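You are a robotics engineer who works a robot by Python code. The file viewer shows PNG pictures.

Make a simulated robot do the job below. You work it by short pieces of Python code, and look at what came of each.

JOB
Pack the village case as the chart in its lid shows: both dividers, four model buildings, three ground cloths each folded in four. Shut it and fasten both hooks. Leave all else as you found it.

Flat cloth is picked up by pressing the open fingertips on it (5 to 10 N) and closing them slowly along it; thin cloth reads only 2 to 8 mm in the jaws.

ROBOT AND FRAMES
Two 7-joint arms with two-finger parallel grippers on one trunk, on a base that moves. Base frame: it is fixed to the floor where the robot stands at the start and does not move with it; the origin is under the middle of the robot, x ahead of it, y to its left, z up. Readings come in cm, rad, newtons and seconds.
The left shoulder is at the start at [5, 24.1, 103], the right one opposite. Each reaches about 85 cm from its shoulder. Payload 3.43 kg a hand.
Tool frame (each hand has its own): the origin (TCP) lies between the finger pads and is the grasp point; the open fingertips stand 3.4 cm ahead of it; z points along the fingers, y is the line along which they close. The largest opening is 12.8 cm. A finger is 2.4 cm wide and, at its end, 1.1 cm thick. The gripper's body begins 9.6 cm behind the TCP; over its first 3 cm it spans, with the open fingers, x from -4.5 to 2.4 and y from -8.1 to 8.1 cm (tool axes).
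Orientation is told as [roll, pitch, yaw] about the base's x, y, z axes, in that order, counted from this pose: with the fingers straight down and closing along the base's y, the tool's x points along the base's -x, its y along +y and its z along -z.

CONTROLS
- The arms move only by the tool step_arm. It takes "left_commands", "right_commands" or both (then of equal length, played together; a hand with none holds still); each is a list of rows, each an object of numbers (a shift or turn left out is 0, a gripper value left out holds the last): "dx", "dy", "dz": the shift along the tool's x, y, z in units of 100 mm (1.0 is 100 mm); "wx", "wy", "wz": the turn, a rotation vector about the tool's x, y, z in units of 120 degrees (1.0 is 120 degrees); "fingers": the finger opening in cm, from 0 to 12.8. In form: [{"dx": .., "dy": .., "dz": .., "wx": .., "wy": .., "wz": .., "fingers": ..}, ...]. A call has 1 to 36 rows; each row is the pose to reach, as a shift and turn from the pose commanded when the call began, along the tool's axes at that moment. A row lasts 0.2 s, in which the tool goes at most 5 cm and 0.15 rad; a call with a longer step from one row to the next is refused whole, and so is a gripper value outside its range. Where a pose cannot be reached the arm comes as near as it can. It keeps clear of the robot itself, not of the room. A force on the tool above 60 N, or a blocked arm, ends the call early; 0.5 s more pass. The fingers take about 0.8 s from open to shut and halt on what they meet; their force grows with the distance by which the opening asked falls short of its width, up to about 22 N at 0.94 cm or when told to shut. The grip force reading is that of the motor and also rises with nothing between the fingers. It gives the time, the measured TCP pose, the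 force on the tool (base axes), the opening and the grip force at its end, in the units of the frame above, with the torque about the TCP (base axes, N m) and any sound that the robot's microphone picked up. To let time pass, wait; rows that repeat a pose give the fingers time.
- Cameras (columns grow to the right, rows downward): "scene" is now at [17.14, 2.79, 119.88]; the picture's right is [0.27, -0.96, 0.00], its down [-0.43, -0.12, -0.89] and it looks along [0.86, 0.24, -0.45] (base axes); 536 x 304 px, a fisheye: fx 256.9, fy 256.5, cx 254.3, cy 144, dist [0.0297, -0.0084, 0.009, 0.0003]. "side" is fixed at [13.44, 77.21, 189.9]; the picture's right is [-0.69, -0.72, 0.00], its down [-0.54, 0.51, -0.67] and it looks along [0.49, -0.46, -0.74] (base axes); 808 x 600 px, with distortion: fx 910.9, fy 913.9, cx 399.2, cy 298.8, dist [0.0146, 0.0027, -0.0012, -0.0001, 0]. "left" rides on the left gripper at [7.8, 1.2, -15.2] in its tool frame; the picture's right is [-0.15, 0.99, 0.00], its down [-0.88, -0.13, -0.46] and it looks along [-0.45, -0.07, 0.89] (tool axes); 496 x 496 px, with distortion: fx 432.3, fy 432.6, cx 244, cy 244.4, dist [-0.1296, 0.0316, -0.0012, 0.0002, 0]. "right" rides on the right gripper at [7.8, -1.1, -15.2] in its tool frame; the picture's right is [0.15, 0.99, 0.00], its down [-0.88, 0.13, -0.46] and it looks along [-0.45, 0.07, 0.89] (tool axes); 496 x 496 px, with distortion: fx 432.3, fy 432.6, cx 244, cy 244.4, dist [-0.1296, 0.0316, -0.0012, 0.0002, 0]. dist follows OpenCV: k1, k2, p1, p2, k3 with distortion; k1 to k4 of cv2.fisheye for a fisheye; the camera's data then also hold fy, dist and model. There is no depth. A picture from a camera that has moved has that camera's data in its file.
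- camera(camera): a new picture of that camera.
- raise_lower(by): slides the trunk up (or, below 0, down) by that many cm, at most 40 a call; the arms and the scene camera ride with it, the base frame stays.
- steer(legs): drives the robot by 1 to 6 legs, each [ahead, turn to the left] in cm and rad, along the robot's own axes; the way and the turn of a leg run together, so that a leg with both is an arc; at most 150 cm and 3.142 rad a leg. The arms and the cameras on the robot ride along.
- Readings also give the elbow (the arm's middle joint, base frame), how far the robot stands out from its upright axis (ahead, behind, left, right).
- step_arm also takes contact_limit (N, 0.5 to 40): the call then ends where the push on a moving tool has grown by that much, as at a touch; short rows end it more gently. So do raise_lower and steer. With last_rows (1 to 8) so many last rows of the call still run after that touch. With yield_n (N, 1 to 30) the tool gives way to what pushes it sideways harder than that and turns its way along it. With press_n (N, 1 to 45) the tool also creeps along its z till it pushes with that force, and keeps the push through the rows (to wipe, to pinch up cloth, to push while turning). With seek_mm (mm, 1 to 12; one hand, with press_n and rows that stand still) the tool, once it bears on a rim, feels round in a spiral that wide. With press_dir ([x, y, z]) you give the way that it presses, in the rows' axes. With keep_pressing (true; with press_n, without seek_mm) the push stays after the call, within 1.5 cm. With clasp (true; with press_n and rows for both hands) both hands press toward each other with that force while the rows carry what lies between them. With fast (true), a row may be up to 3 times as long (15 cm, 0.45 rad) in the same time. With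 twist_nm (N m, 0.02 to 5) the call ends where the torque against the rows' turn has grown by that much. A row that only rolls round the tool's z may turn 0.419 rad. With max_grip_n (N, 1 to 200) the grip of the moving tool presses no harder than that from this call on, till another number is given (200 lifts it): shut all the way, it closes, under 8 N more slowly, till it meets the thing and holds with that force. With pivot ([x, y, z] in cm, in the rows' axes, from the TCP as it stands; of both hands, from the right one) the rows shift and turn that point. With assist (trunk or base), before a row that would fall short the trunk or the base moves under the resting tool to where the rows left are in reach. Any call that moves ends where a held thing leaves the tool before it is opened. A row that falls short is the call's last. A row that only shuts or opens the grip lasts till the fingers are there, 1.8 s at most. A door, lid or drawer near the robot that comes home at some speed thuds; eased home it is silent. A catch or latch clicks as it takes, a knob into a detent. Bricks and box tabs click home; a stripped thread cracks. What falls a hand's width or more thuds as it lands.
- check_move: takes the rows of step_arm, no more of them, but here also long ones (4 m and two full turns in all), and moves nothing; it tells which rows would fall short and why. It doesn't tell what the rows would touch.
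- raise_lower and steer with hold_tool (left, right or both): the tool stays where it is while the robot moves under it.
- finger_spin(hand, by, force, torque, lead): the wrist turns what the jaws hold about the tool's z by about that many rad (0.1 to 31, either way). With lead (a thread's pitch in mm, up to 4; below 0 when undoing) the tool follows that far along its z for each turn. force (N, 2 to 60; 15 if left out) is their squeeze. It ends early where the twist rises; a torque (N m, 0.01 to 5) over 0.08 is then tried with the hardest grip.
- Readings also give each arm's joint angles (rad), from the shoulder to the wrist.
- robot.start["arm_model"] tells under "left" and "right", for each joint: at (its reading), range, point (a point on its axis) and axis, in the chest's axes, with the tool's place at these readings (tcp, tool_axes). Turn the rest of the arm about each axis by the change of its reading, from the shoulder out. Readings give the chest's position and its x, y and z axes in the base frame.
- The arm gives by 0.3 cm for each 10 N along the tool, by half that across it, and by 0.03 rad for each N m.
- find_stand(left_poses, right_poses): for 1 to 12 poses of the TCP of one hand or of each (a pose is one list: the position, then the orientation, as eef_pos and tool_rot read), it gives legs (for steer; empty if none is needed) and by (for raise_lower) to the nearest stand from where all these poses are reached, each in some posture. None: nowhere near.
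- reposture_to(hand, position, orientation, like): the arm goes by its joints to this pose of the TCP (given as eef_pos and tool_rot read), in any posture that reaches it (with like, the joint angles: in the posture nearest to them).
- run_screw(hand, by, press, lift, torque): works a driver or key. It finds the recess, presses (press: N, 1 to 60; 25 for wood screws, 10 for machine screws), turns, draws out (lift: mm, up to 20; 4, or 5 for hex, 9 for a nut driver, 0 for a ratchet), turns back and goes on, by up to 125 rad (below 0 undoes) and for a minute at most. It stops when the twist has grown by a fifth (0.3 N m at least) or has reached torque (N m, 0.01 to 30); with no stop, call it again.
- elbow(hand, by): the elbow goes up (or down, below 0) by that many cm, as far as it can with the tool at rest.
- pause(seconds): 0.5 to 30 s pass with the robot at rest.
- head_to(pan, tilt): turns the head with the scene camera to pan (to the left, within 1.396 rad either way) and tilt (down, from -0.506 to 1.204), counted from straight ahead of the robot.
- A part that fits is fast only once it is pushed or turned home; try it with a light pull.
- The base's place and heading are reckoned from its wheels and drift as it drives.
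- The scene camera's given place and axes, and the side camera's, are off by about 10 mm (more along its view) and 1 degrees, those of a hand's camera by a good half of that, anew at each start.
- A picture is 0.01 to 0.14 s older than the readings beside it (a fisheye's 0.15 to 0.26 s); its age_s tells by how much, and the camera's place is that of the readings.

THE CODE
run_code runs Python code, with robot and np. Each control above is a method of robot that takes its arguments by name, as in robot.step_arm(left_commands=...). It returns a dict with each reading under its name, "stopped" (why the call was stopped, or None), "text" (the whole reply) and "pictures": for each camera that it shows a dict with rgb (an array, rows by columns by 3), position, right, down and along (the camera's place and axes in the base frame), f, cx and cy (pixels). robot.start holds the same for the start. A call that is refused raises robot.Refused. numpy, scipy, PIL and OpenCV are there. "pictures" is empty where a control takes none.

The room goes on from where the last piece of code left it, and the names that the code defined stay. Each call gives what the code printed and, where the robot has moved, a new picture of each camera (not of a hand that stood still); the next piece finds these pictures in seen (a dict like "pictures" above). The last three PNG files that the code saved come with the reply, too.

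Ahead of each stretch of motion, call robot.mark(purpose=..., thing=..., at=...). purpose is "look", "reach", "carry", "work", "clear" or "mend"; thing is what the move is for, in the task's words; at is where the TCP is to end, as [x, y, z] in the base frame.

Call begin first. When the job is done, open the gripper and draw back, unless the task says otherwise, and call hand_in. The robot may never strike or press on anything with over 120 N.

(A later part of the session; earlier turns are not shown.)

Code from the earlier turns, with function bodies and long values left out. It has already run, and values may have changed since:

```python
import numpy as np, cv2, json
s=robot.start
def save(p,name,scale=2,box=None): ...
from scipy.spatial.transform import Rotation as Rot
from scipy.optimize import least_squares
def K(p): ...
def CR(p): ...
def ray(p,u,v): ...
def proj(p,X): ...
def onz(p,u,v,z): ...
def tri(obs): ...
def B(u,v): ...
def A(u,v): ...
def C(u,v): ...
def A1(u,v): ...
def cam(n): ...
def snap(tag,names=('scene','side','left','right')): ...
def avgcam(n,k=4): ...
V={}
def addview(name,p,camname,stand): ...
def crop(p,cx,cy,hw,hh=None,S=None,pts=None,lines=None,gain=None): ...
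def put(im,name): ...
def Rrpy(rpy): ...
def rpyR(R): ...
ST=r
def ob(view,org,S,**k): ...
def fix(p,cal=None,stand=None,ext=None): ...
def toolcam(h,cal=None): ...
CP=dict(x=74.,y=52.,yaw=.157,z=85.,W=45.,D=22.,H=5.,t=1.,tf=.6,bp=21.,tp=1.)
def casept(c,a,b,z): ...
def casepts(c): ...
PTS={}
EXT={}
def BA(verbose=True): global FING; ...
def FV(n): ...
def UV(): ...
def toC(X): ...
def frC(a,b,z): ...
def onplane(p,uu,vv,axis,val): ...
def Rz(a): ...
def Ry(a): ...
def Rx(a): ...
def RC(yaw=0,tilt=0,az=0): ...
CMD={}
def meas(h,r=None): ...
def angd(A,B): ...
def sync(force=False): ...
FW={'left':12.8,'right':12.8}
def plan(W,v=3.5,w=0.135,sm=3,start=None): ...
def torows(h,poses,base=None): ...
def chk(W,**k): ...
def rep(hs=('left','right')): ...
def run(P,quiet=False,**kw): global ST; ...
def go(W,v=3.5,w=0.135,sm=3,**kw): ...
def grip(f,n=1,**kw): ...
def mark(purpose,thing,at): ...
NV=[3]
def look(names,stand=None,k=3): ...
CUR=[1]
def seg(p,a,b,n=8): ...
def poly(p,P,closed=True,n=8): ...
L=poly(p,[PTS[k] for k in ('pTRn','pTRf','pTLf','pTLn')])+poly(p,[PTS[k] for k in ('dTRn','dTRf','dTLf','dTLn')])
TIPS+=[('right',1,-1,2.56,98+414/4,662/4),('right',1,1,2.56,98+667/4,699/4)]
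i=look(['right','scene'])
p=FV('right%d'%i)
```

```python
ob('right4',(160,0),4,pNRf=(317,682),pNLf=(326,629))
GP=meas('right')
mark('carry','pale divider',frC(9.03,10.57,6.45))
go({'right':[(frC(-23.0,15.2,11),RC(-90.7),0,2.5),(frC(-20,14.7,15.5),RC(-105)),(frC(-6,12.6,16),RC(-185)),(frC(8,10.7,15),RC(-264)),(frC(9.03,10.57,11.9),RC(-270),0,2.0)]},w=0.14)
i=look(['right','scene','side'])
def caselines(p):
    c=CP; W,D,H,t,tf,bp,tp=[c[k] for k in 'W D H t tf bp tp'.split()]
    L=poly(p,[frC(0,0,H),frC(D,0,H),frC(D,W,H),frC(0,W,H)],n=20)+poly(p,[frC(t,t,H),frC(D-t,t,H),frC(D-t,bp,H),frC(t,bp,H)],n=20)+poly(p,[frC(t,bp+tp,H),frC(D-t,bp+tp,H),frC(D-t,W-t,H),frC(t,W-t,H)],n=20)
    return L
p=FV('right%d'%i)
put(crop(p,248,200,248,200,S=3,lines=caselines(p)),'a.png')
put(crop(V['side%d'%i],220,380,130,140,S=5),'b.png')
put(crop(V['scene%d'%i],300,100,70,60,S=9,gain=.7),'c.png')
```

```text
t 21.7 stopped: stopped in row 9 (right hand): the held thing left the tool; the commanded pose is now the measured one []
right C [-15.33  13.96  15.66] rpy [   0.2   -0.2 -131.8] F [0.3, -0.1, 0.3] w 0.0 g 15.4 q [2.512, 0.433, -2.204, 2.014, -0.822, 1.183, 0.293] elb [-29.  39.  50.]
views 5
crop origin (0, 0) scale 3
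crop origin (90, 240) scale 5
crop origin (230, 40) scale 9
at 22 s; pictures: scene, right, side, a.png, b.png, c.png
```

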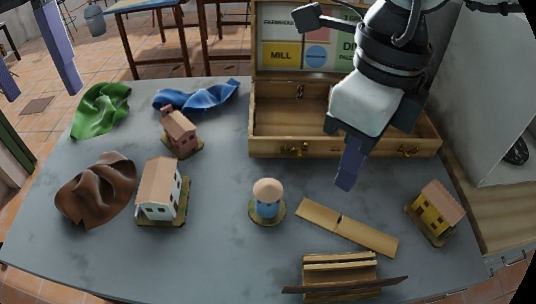

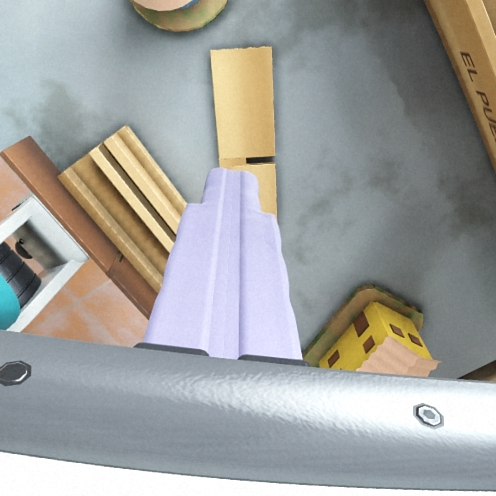

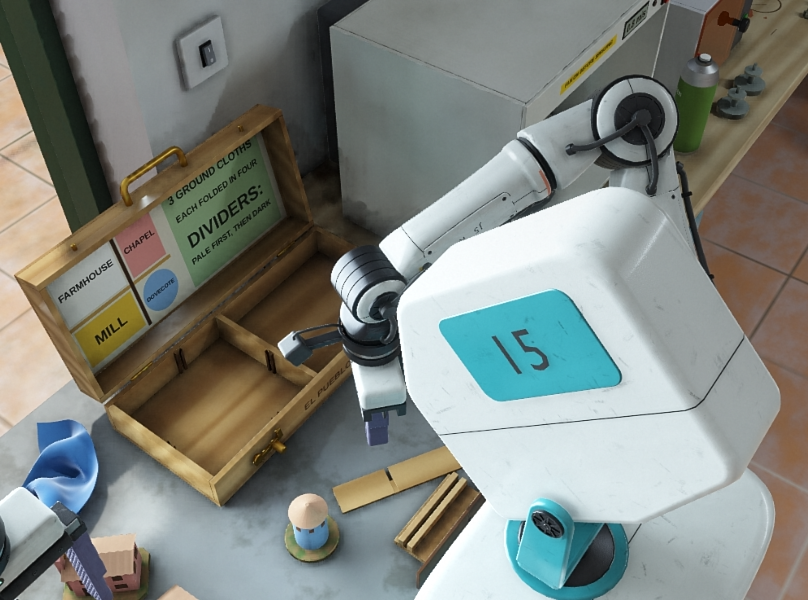

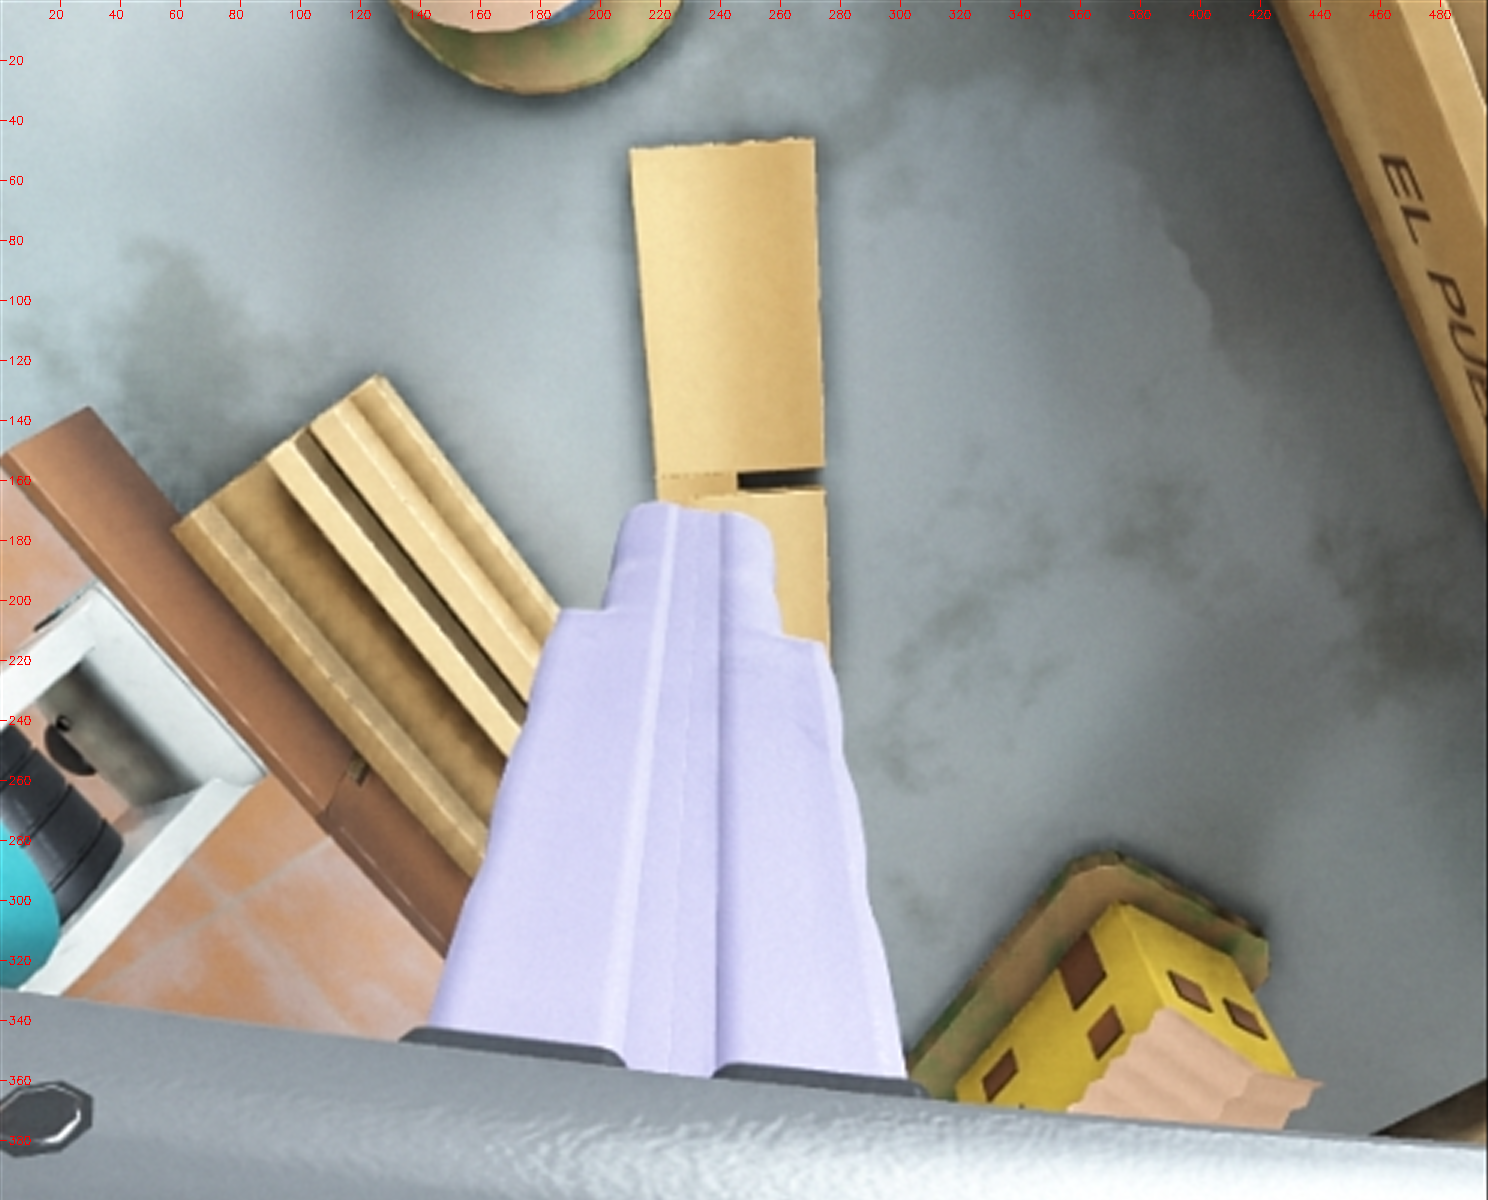

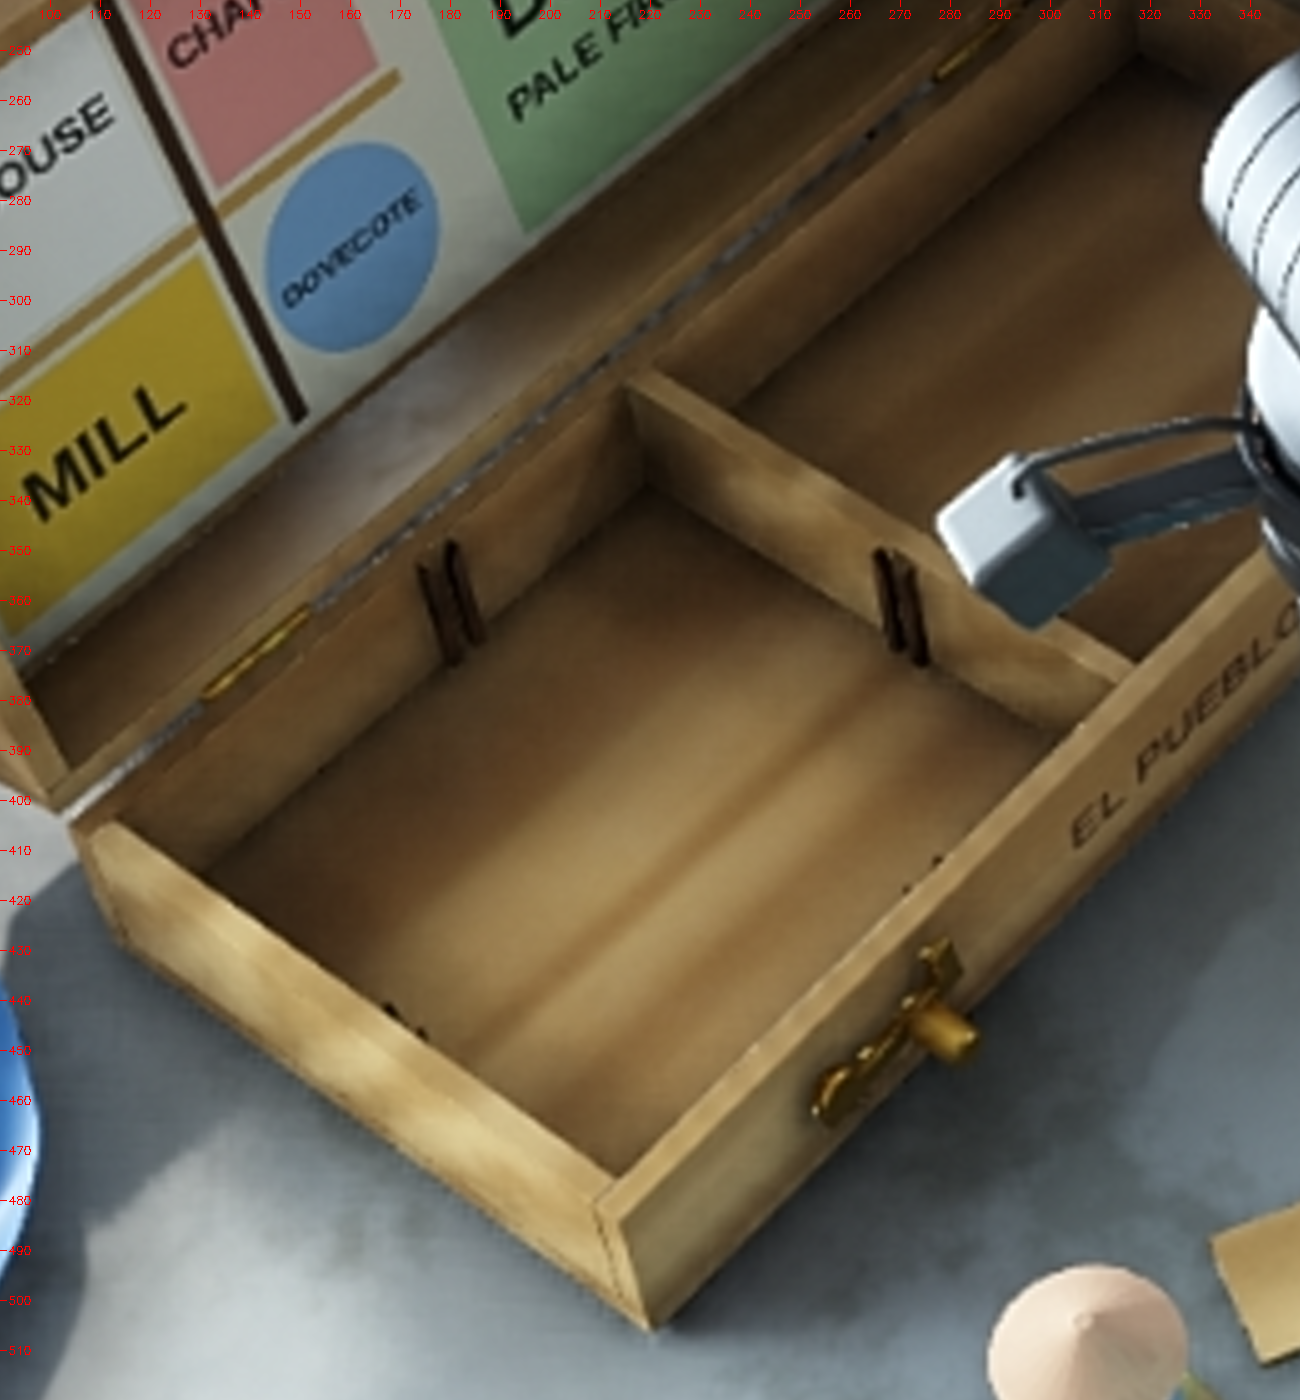

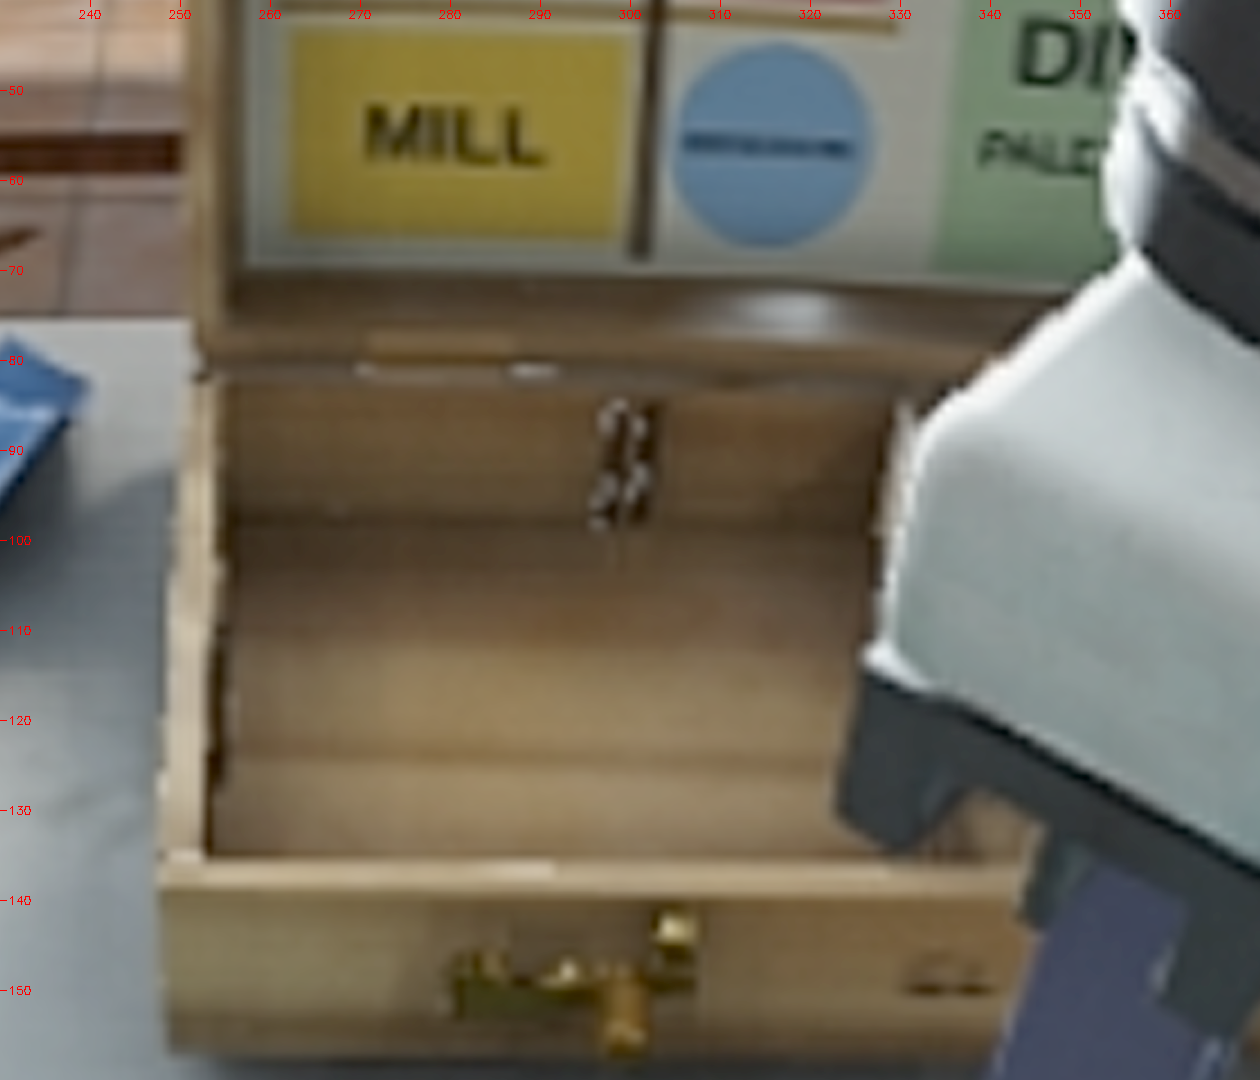

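```python
print(ST['text'])
p=FV('right5'); q=FV('scene5'); sdv=fix(V['side5'],ext=EXT['side1'])
for n,px in dict(SB=(629/3,150/3),ST=(814/3,138/3),N1=(824/3,467/3),N2=(825/3,489/3),Nb=(737/3,472/3)).items(): print(n,onplane(p,*px,2,.42).round(2))
put(crop(q,350,240,90,64,S=8,gain=.7,pts=proj(q,[PTS[k] for k in('dTLf','dBLn','dTRf','dBRn','mw1','mw2','apex')])),'a.png')
put(crop(sdv,390,510,110,85,S=6,pts=proj(sdv,[PTS[k] for k in('dTLf','dBLn','dTLn','apex')])),'b.png')
```

```text
t: 21.7
left_eef_pos: [57.94, 79.26, 114.9]
left_tool_rot: [0.002, -0.002, 0.155]
left_contact_force: [0.0, 0.1, -0.2]
left_wrist_torque: [-0.01, -0.07, -0.07]
left_width: 12.82
left_grip_force: 0.1
left_joint angles: [-0.333, 2.332, 0.698, 1.674, 2.306, -1.691, 0.555]
left_elbow: [30.0, 89.3, 133.5]
right_eef_pos: [60.29, 36.87, 101.74]
right_tool_rot: [0.004, -0.004, -2.143]
right_contact_force: [0.3, -0.1, 0.3]
right_wrist_torque: [-0.19, 0.17, -0.05]
right_width: 0.0
right_grip_force: 15.4
right_joint angles: [2.512, 0.433, -2.204, 2.014, -0.822, 1.183, 0.293]
right_elbow: [51.1, 10.2, 135.6]
right joints allow a turn about the tool's z of: [2.967, -3.491]
trunk travel left (down, up): [-30.1, 10.0]
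robot x, y, heading: [23.27, 41.88, 0.147]
stands out: [44.0, 28.0, 53.0, 42.0]
chest position: [23.15, 42.15, 112.96]
chest axes: [[0.9891, 0.1474, 0.0001], [-0.1474, 0.9891, -0.0002], [-0.0001, 0.0002, 1.0]]
head pan, tilt: [0.002, 0.798]
stopped in row 9 (right hand): the held thing left the tool; the commanded pose is now the measured one
SB [-13.4    8.5    0.42]
ST [-9.95 10.5   0.42]
N1 [-13.64  16.83   0.42]
N2 [-13.91  17.3    0.42]
Nb [-15.43  15.79   0.42]
crop origin (260, 176) scale 8
crop origin (280, 425) scale 6
at 22 s; pictures: a.png, b.png
```

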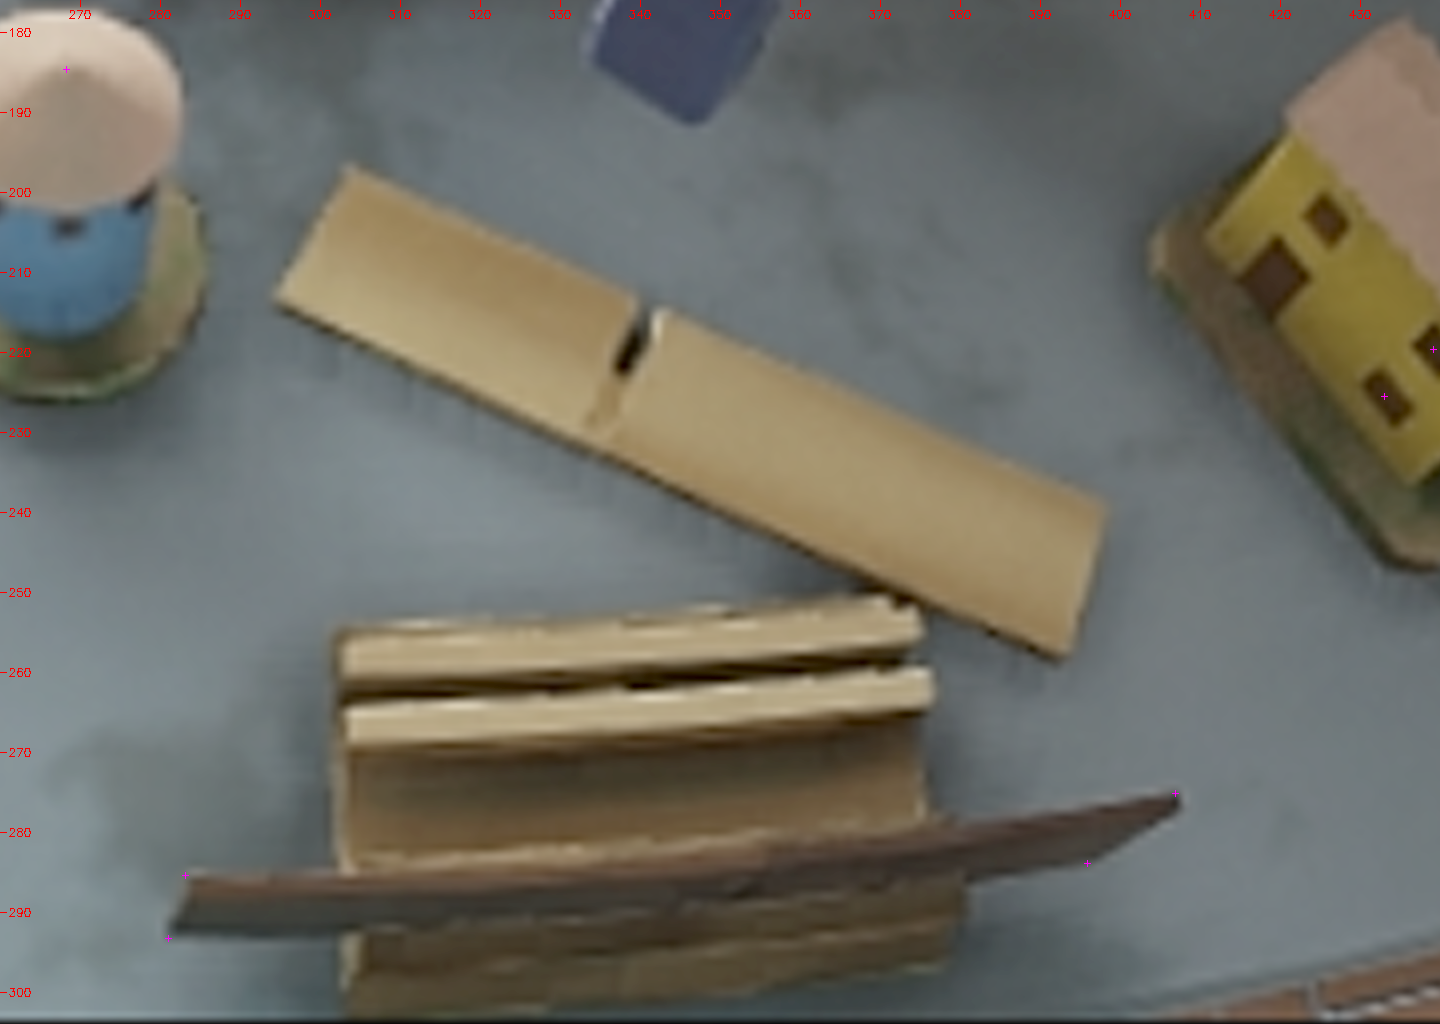

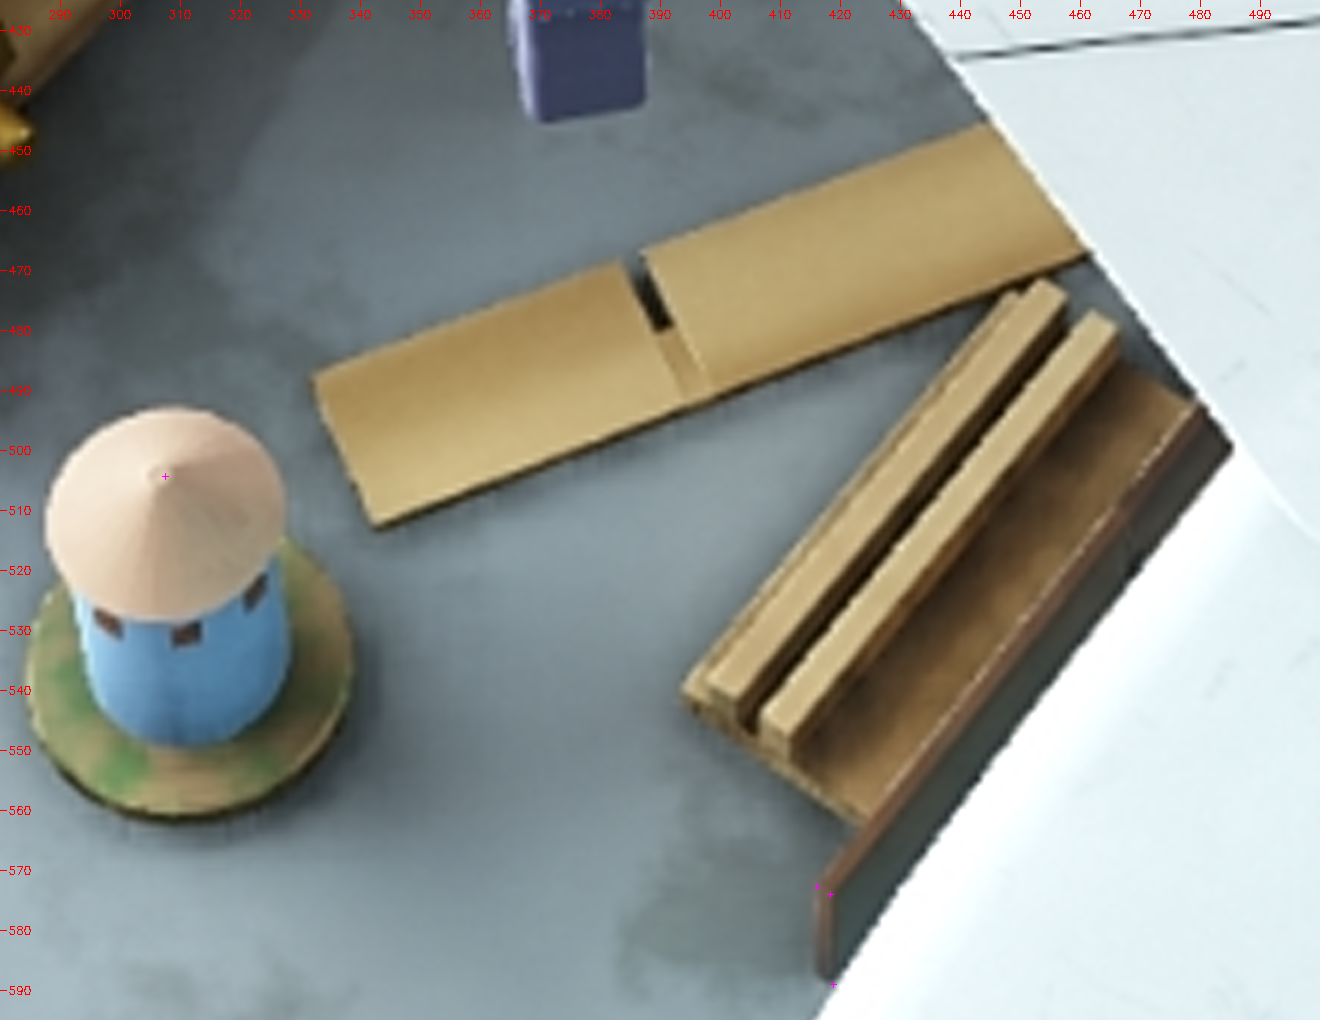

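```python
_torows=torows
def torows(h,poses,base=None):
    rows=_torows(h,poses,base); last=round(FW[h],2)
    for r in rows:
        if 'fingers' in r:
            if abs(r['fingers']-last)<1e-6: del r['fingers']
            else: last=r['fingers']
    return rows
for n,px in dict(LB=(260+1068/8,176+655/8),LT=(260+1109/8,176+508/8),SB=(260+276/8,176+294/8),ST=(260+350/8,176+164/8)).items(): print(n,onplane(q,*px,2,.42).round(2))
for n,px in dict(SB=(280+374/6,425+524/6),ST=(280+311/6,425+377/6)).items(): print(n,onplane(sdv,*px,2,.42).round(2))
pk=np.array([-11.68,9.5])+4.8*np.array([-.503,.864])
RA=RC(0,45,-90); RB=RC(0,45,90)
hA=frC(-10,7,17.5)
hB=hA+RA@np.array([4.9,-2.55,3.2])
preB=hB-RB[:,2]*7
print(toC(hB),toC(preB))
chk({'left':[(frC(-13,0,22),RC(35),8),(frC(pk[0],pk[1],11),RC(59.8),6),(frC(pk[0],pk[1],3.5),RC(59.8)),(frC(pk[0],pk[1],12),RC(59.8)),(hA,RA)],
     'right':[(frC(-15,32,24),RC(-60,15,90)),(frC(-15,34,26),RC(0,30,90)),(None,None),(None,None),(preB,RB)]})
```

```text
LB [-23.03  25.34   0.42]
LT [-19.73  27.26   0.42]
SB [-13.29   8.63   0.42]
ST [-9.9  10.59  0.42]
SB [-13.43   8.5    0.42]
ST [-10.06  10.47   0.42]
[-14.9         11.06586399  17.04038059] [-14.9         16.01561146  21.99012806]
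34 rows: left hand would fall short: row 8, 9, 10, 11, 12, 13, 14, 15, 16, 17, 18, 19, 20, 21, 22, 23, 24, 25, 26, 27, 28, 29, 30, 31 (row 8: joint 2 at its end (1 is at the shoulder); short by 1.1 cm and 0.017 rad; another posture of the arm reaches the last pose; with assist the robot looks for a place from which the rows are in reach)
at 22 s; pictures: scene, side
```

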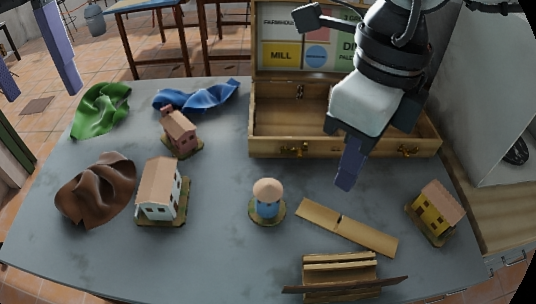

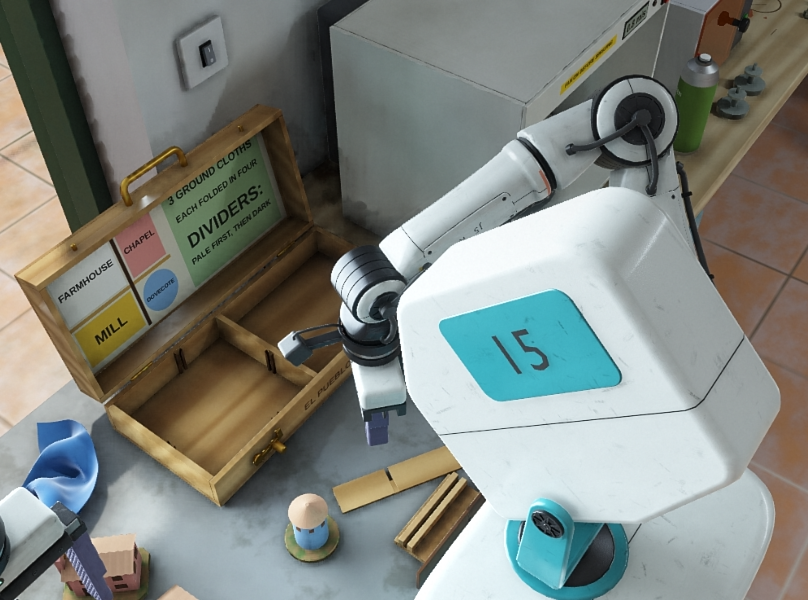

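```python
AM=s['arm_model']
def fk(h,q,full=False):
    m=AM[h]; R=np.eye(3); t=np.zeros(3); pts=[]
    for i in range(7):
        a=np.array(m['axis'][i]); a=a/np.linalg.norm(a); p=np.array(m['point'][i])
        pts.append(R@p+t)
        Ri=Rot.from_rotvec(a*(q[i]-m['at'][i])).as_matrix(); t=R@(p-Ri@p)+t; R=R@Ri
    P=R@np.array(m['tcp'])+t; RR=R@np.array(m['tool_axes']).T
    return (P,RR,pts) if full else (P,RR)
def chest(r=None):
    r=r or ST; return np.array(r['chest position']),np.array(r['chest axes']).T
def fkw(h,q,ch=None):
    c,M=ch or chest(); P,R,pts=fk(h,q,True); return c+M@P,M@R,[c+M@x for x in pts]
for h in ('left','right'):
    P,R,pts=fkw(h,ST[h+'_joint angles']); print(P.round(2),ST[h+'_eef_pos'],rpyR(R).round(3),pts[3].round(1),ST[h+'_elbow'])
def ik(h,pos,R,q0,ch=None,wq=0.02):
    rg=np.array(AM[h]['range']); q0=np.clip(q0,rg[:,0]+.03,rg[:,1]-.03)
    def f(q):
        P,RR,_=fkw(h,q,ch); return np.r_[P-pos,20*Rot.from_matrix(RR@R.T).as_rotvec(),wq*(q-q0)]
    so=least_squares(f,q0,bounds=(rg[:,0]+.02,rg[:,1]-.02)); return so.x,np.linalg.norm(so.fun[:6])
for h in ('left','right'):
    P,R,pts=fk(h,np.zeros(7),True); print(h,P.round(1),R.round(2).tolist())
rng=np.random.default_rng(0); seen_=[]
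tgt=frC(pk[0],pk[1],11)
for k in range(40):
    rg=np.array(AM['left']['range']); q0=rng.uniform(rg[:,0],rg[:,1])
    q_,e=ik('left',tgt,RC(59.8),q0)
    if e<.1: print(q_.round(2),toC(fkw('left',q_)[2][3]).round(0))
```

```text
[ 57.94  79.29 114.92] [57.94, 79.26, 114.9] [ 0.002 -0.003  0.157] [ 30.   89.4 133.5] [30.0, 89.3, 133.5]
[ 60.28  36.89 101.75] [60.29, 36.87, 101.74] [ 0.004 -0.004 -2.142] [ 51.1  10.3 135.6] [51.1, 10.2, 135.6]
left [  5.   24.1 -84.6] [[-1.0, 0.0, 0.0], [0.0, 1.0, -0.0], [-0.0, -0.0, -1.0]]
right [  5.  -24.1 -84.6] [[-1.0, -0.0, -0.0], [-0.0, 1.0, -0.0], [0.0, -0.0, -1.0]]
[ 1.72 -0.09 -1.48  1.48 -1.43  1.66 -0.51] [-16. -16.  32.]
[ 2.08 -0.12 -1.86  1.48  2.13 -1.31  2.5 ] [-19. -15.  41.]
[ 1.86 -0.08 -1.63  1.48 -1.27  1.52 -0.54] [-17. -16.  36.]
[ 1.41 -0.17 -1.16  1.48 -1.79  1.99 -0.52] [-16. -14.  23.]
[ 1.41 -0.17 -1.16  1.48  1.35 -1.99  2.62] [-16. -14.  23.]
[ 1.65 -0.09 -1.41  1.48  1.64 -1.73  2.64] [-15. -16.  30.]
[ 1.41 -0.17 -1.16  1.48  1.35 -1.99  2.62] [-16. -14.  23.]
[ 1.91 -0.09 -1.68  1.48  1.92 -1.47  2.58] [-17. -16.  37.]
[ 1.85 -0.08 -1.61  1.48  1.85 -1.53  2.6 ] [-16. -16.  35.]
[ 2.   -0.1  -1.77  1.48 -1.11  1.39 -0.6 ] [-18. -16.  39.]
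at 22 s; pictures: none, as the robot has not moved
```

```python
tgt=frC(-14,10,23); Rt=RC(55)
q0=np.array(ST['left_joint angles'])
for like in ([2.3,0.0,-2.0,1.5,-.9,1.5,-.7],[2.3,0.0,-2.0,1.5,2.2,-1.5,2.4]):
    q1,e=ik('left',tgt,Rt,np.array(like)); print(q1.round(2),e)
    for f in np.linspace(0,1,9):
        P,R,pts=fkw('left',q0*(1-f)+q1*f); print('  ',toC(P).round(0),R[:,2].round(1),toC(pts[3]).round(0))
    for nm,(pp,RR) in dict(pick=(frC(pk[0],pk[1],3.4),RC(59.8)),ho=(hA,RA)).items():
        q2,e=ik('left',pp,RR,q1); print(nm,q2.round(2),round(e,2))
```

```text
[ 2.31 -0.01 -1.8   1.42 -0.81  1.5  -0.86] 6.184912144051967e-06
   [-11. -28.  29.] [ 0.  0. -1.] [-37. -43.  47.]
   [ -2. -43.  32.] [ 0.6  0.1 -0.8] [-44. -48.  42.]
   [  3. -55.  34.] [ 0.8  0.3 -0.5] [-46. -52.  33.]
   [  9. -55.  36.] [ 1.   0.3 -0. ] [-42. -52.  25.]
   [ 15. -41.  42.] [ 0.9 -0.   0.4] [-34. -49.  21.]
   [ 11. -17.  51.] [ 0.6 -0.5  0.6] [-25. -44.  23.]
   [-4.  7. 50.] [ 0.  -1.   0.3] [-19. -36.  30.]
   [-16.  17.  35.] [-0.3 -0.8 -0.5] [-18. -28.  39.]
   [-14.  10.  23.] [-0.  0. -1.] [-23. -19.  47.]
pick [ 2.04 -0.19 -2.04  1.51 -1.01  1.1  -0.64] 0.0
ho [ 1.8   0.64 -1.6   1.91 -1.1   0.86 -1.95] 0.0
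[ 2.3  -0.01 -1.79  1.42  2.33 -1.5   2.29] 5.7049477252810095e-06
   [-11. -28.  29.] [ 0.  0. -1.] [-37. -43.  47.]
   [-13. -37.  29.] [ 0.2 -0.2 -1. ] [-44. -48.  42.]
   [-13. -39.  25.] [ 0.3 -0.5 -0.8] [-46. -52.  33.]
   [-10. -35.  22.] [ 0.3 -0.7 -0.6] [-42. -52.  25.]
   [ -6. -25.  22.] [ 0.2 -0.9 -0.5] [-34. -49.  21.]
   [ -6. -12.  25.] [-0.1 -0.9 -0.5] [-25. -44.  23.]
   [-9.  0. 27.] [-0.2 -0.7 -0.7] [-19. -36.  30.]
   [-13.   8.  26.] [-0.2 -0.4 -0.9] [-18. -28.  39.]
   [-14.  10.  23.] [-0.  0. -1.] [-23. -19.  47.]
pick [ 2.04 -0.19 -2.04  1.51  2.12 -1.1   2.51] 0.0
ho [ 1.79  0.64 -1.6   1.91  2.04 -0.86  1.19] 0.0
at 22 s; pictures: none, as the robot has not moved
```

```python
mark('mend','pale divider',frC(-17,33,20))
go({'right':[(frC(-17,33,20),RC(-10,15,90),2.8)]},w=0.145)
def repost(h,pos,R,like):
    global ST
    ST=robot.reposture_to(hand=h,position=[float(x) for x in pos],orientation=[float(x) for x in rpyR(R)],like=[float(x) for x in like])
    CMD[h]=(np.array(pos,float),R); sync(); rep((h,))
mark('mend','pale divider',frC(pk[0],pk[1],3.4))
tgt=frC(-14,11.5,20); Rt=RC(58)
q1,e=ik('left',tgt,Rt,np.array([2.25,0,-1.85,1.42,2.3,-1.45,2.3])); print(q1,e)
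repost('left',tgt,Rt,q1)
i=look(['left','scene'])
p=FV('left%d'%i)
dv=[frC(-13.4,8.5,.42),frC(-9.97,10.5,.42),frC(-19.7,27.2,.42),frC(-23.05,25.25,.42)]
put(crop(p,248,220,248,220,S=3,lines=poly(p,dv)+caselines(p)),'a.png')
```

```text
t 25.5 stopped: None []
right C [-16.99  33.04  19.97] rpy [15.1  2.6 -9.7] F [-0.5, 0.8, -0.5] w 2.7 g 0.2 q [2.456, 1.311, -2.018, 2.032, -0.99, 1.665, -2.215] elb [-40.  57.  34.]
[ 2.27169965 -0.05346323 -1.82988799  1.43313785  2.31294703 -1.43179565
  2.35969338] 1.9762106824541175e-06
t 31.1 stopped: None []
left C [-14.02  11.52  20.02] rpy [ 0.1  0.2 57.9] F [-0.2, 1.1, 0.0] w 12.82 g 0.1 q [2.231, -0.042, -1.782, 1.433, 2.264, -1.464, 2.384] elb [-21. -18.  46.]
views 6
crop origin (0, 0) scale 3
at 31 s; pictures: scene, right, left, side, a.png
```

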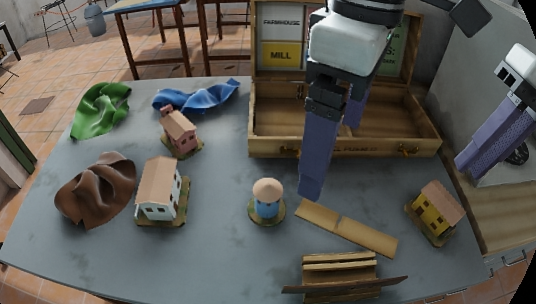

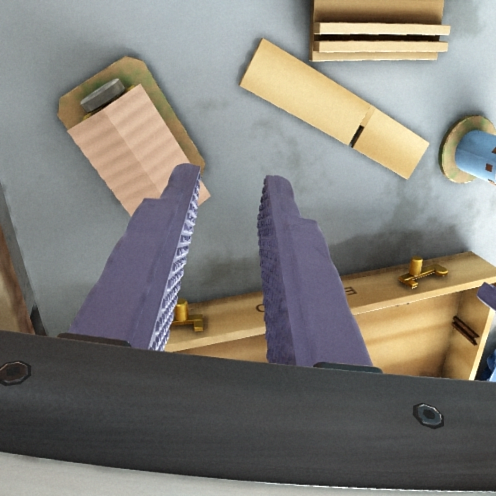

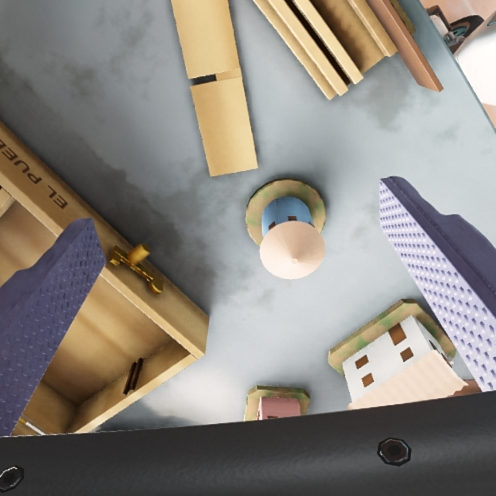

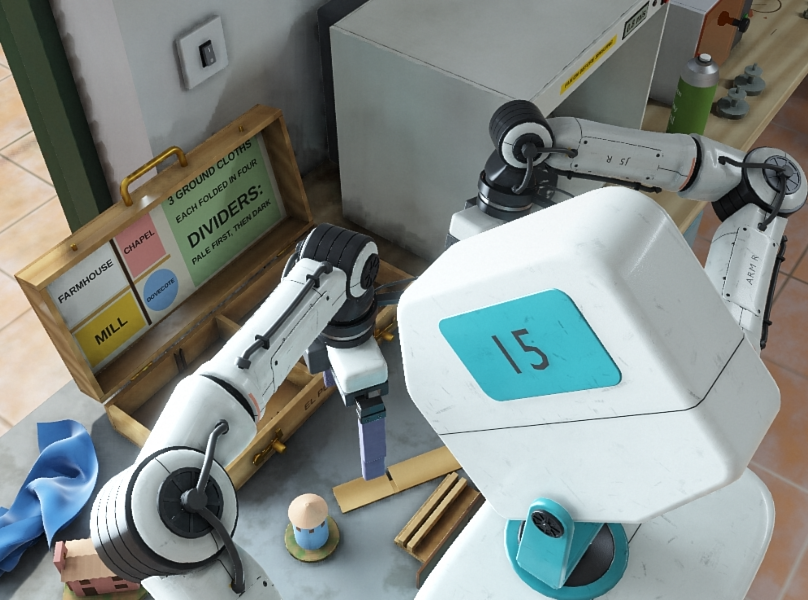

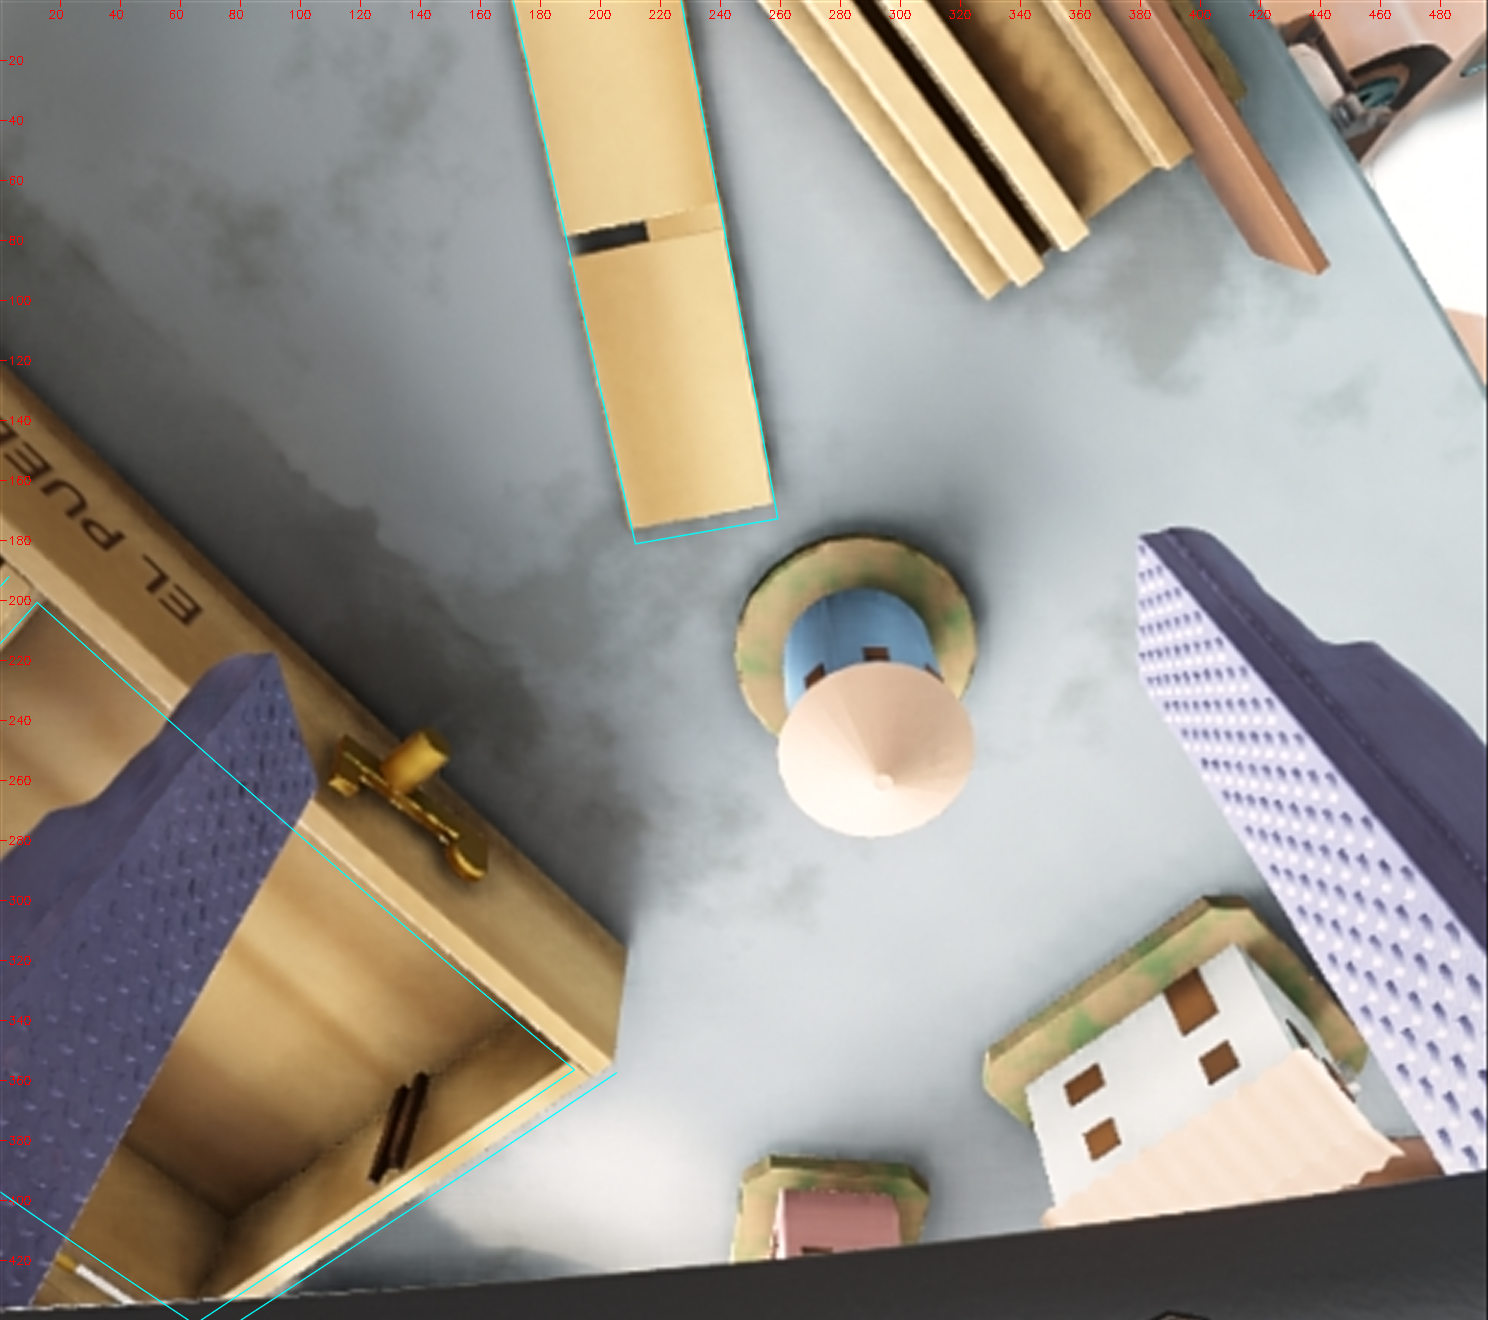

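```python
addview('right6',avgcam('right'),'right',1)
ob('left6',(0,0),3,FLT=(613,1064),FLB=(628,944),FLTi=(570,1062),apex=(883,782),knobL=(433,741),xST=(630,528),xSB=(773,502),xN1=(570,258),xN2=(566,236),xNb=(649,241),fw1=(1219,1062),fdoor=(1191,1001),fw2=(1084,1085),fw3=(1102,1139),fwallN=(1234,943),fRa=(1297,1050))
ob('right5',(0,0),3,xSB=(629,150),xST=(814,138),xN1=(824,467),xN2=(825,489),xNb=(737,472),mw3=(1105,1033),mdoor=(1081,968),mw1=(999,1074))
ob('scene5',(260,176),8,xLB=(1068,655),xLT=(1109,508),xSB=(276,294),xST=(350,164),mw1=(1387,398),mw3=(1325,219),mdoor=(1274,277),apex=(66,68))
ob('side1',(280,425),6,xSB=(374,524),xST=(311,377),xN1=(621,258),xN2=(641,251))
p=FV('right6')
put(crop(p,270,170,226,170,S=3,lines=poly(p,dv)+caselines(p)),'a.png')
```

```text
crop origin (44, 0) scale 3
at 31 s; pictures: a.png
```

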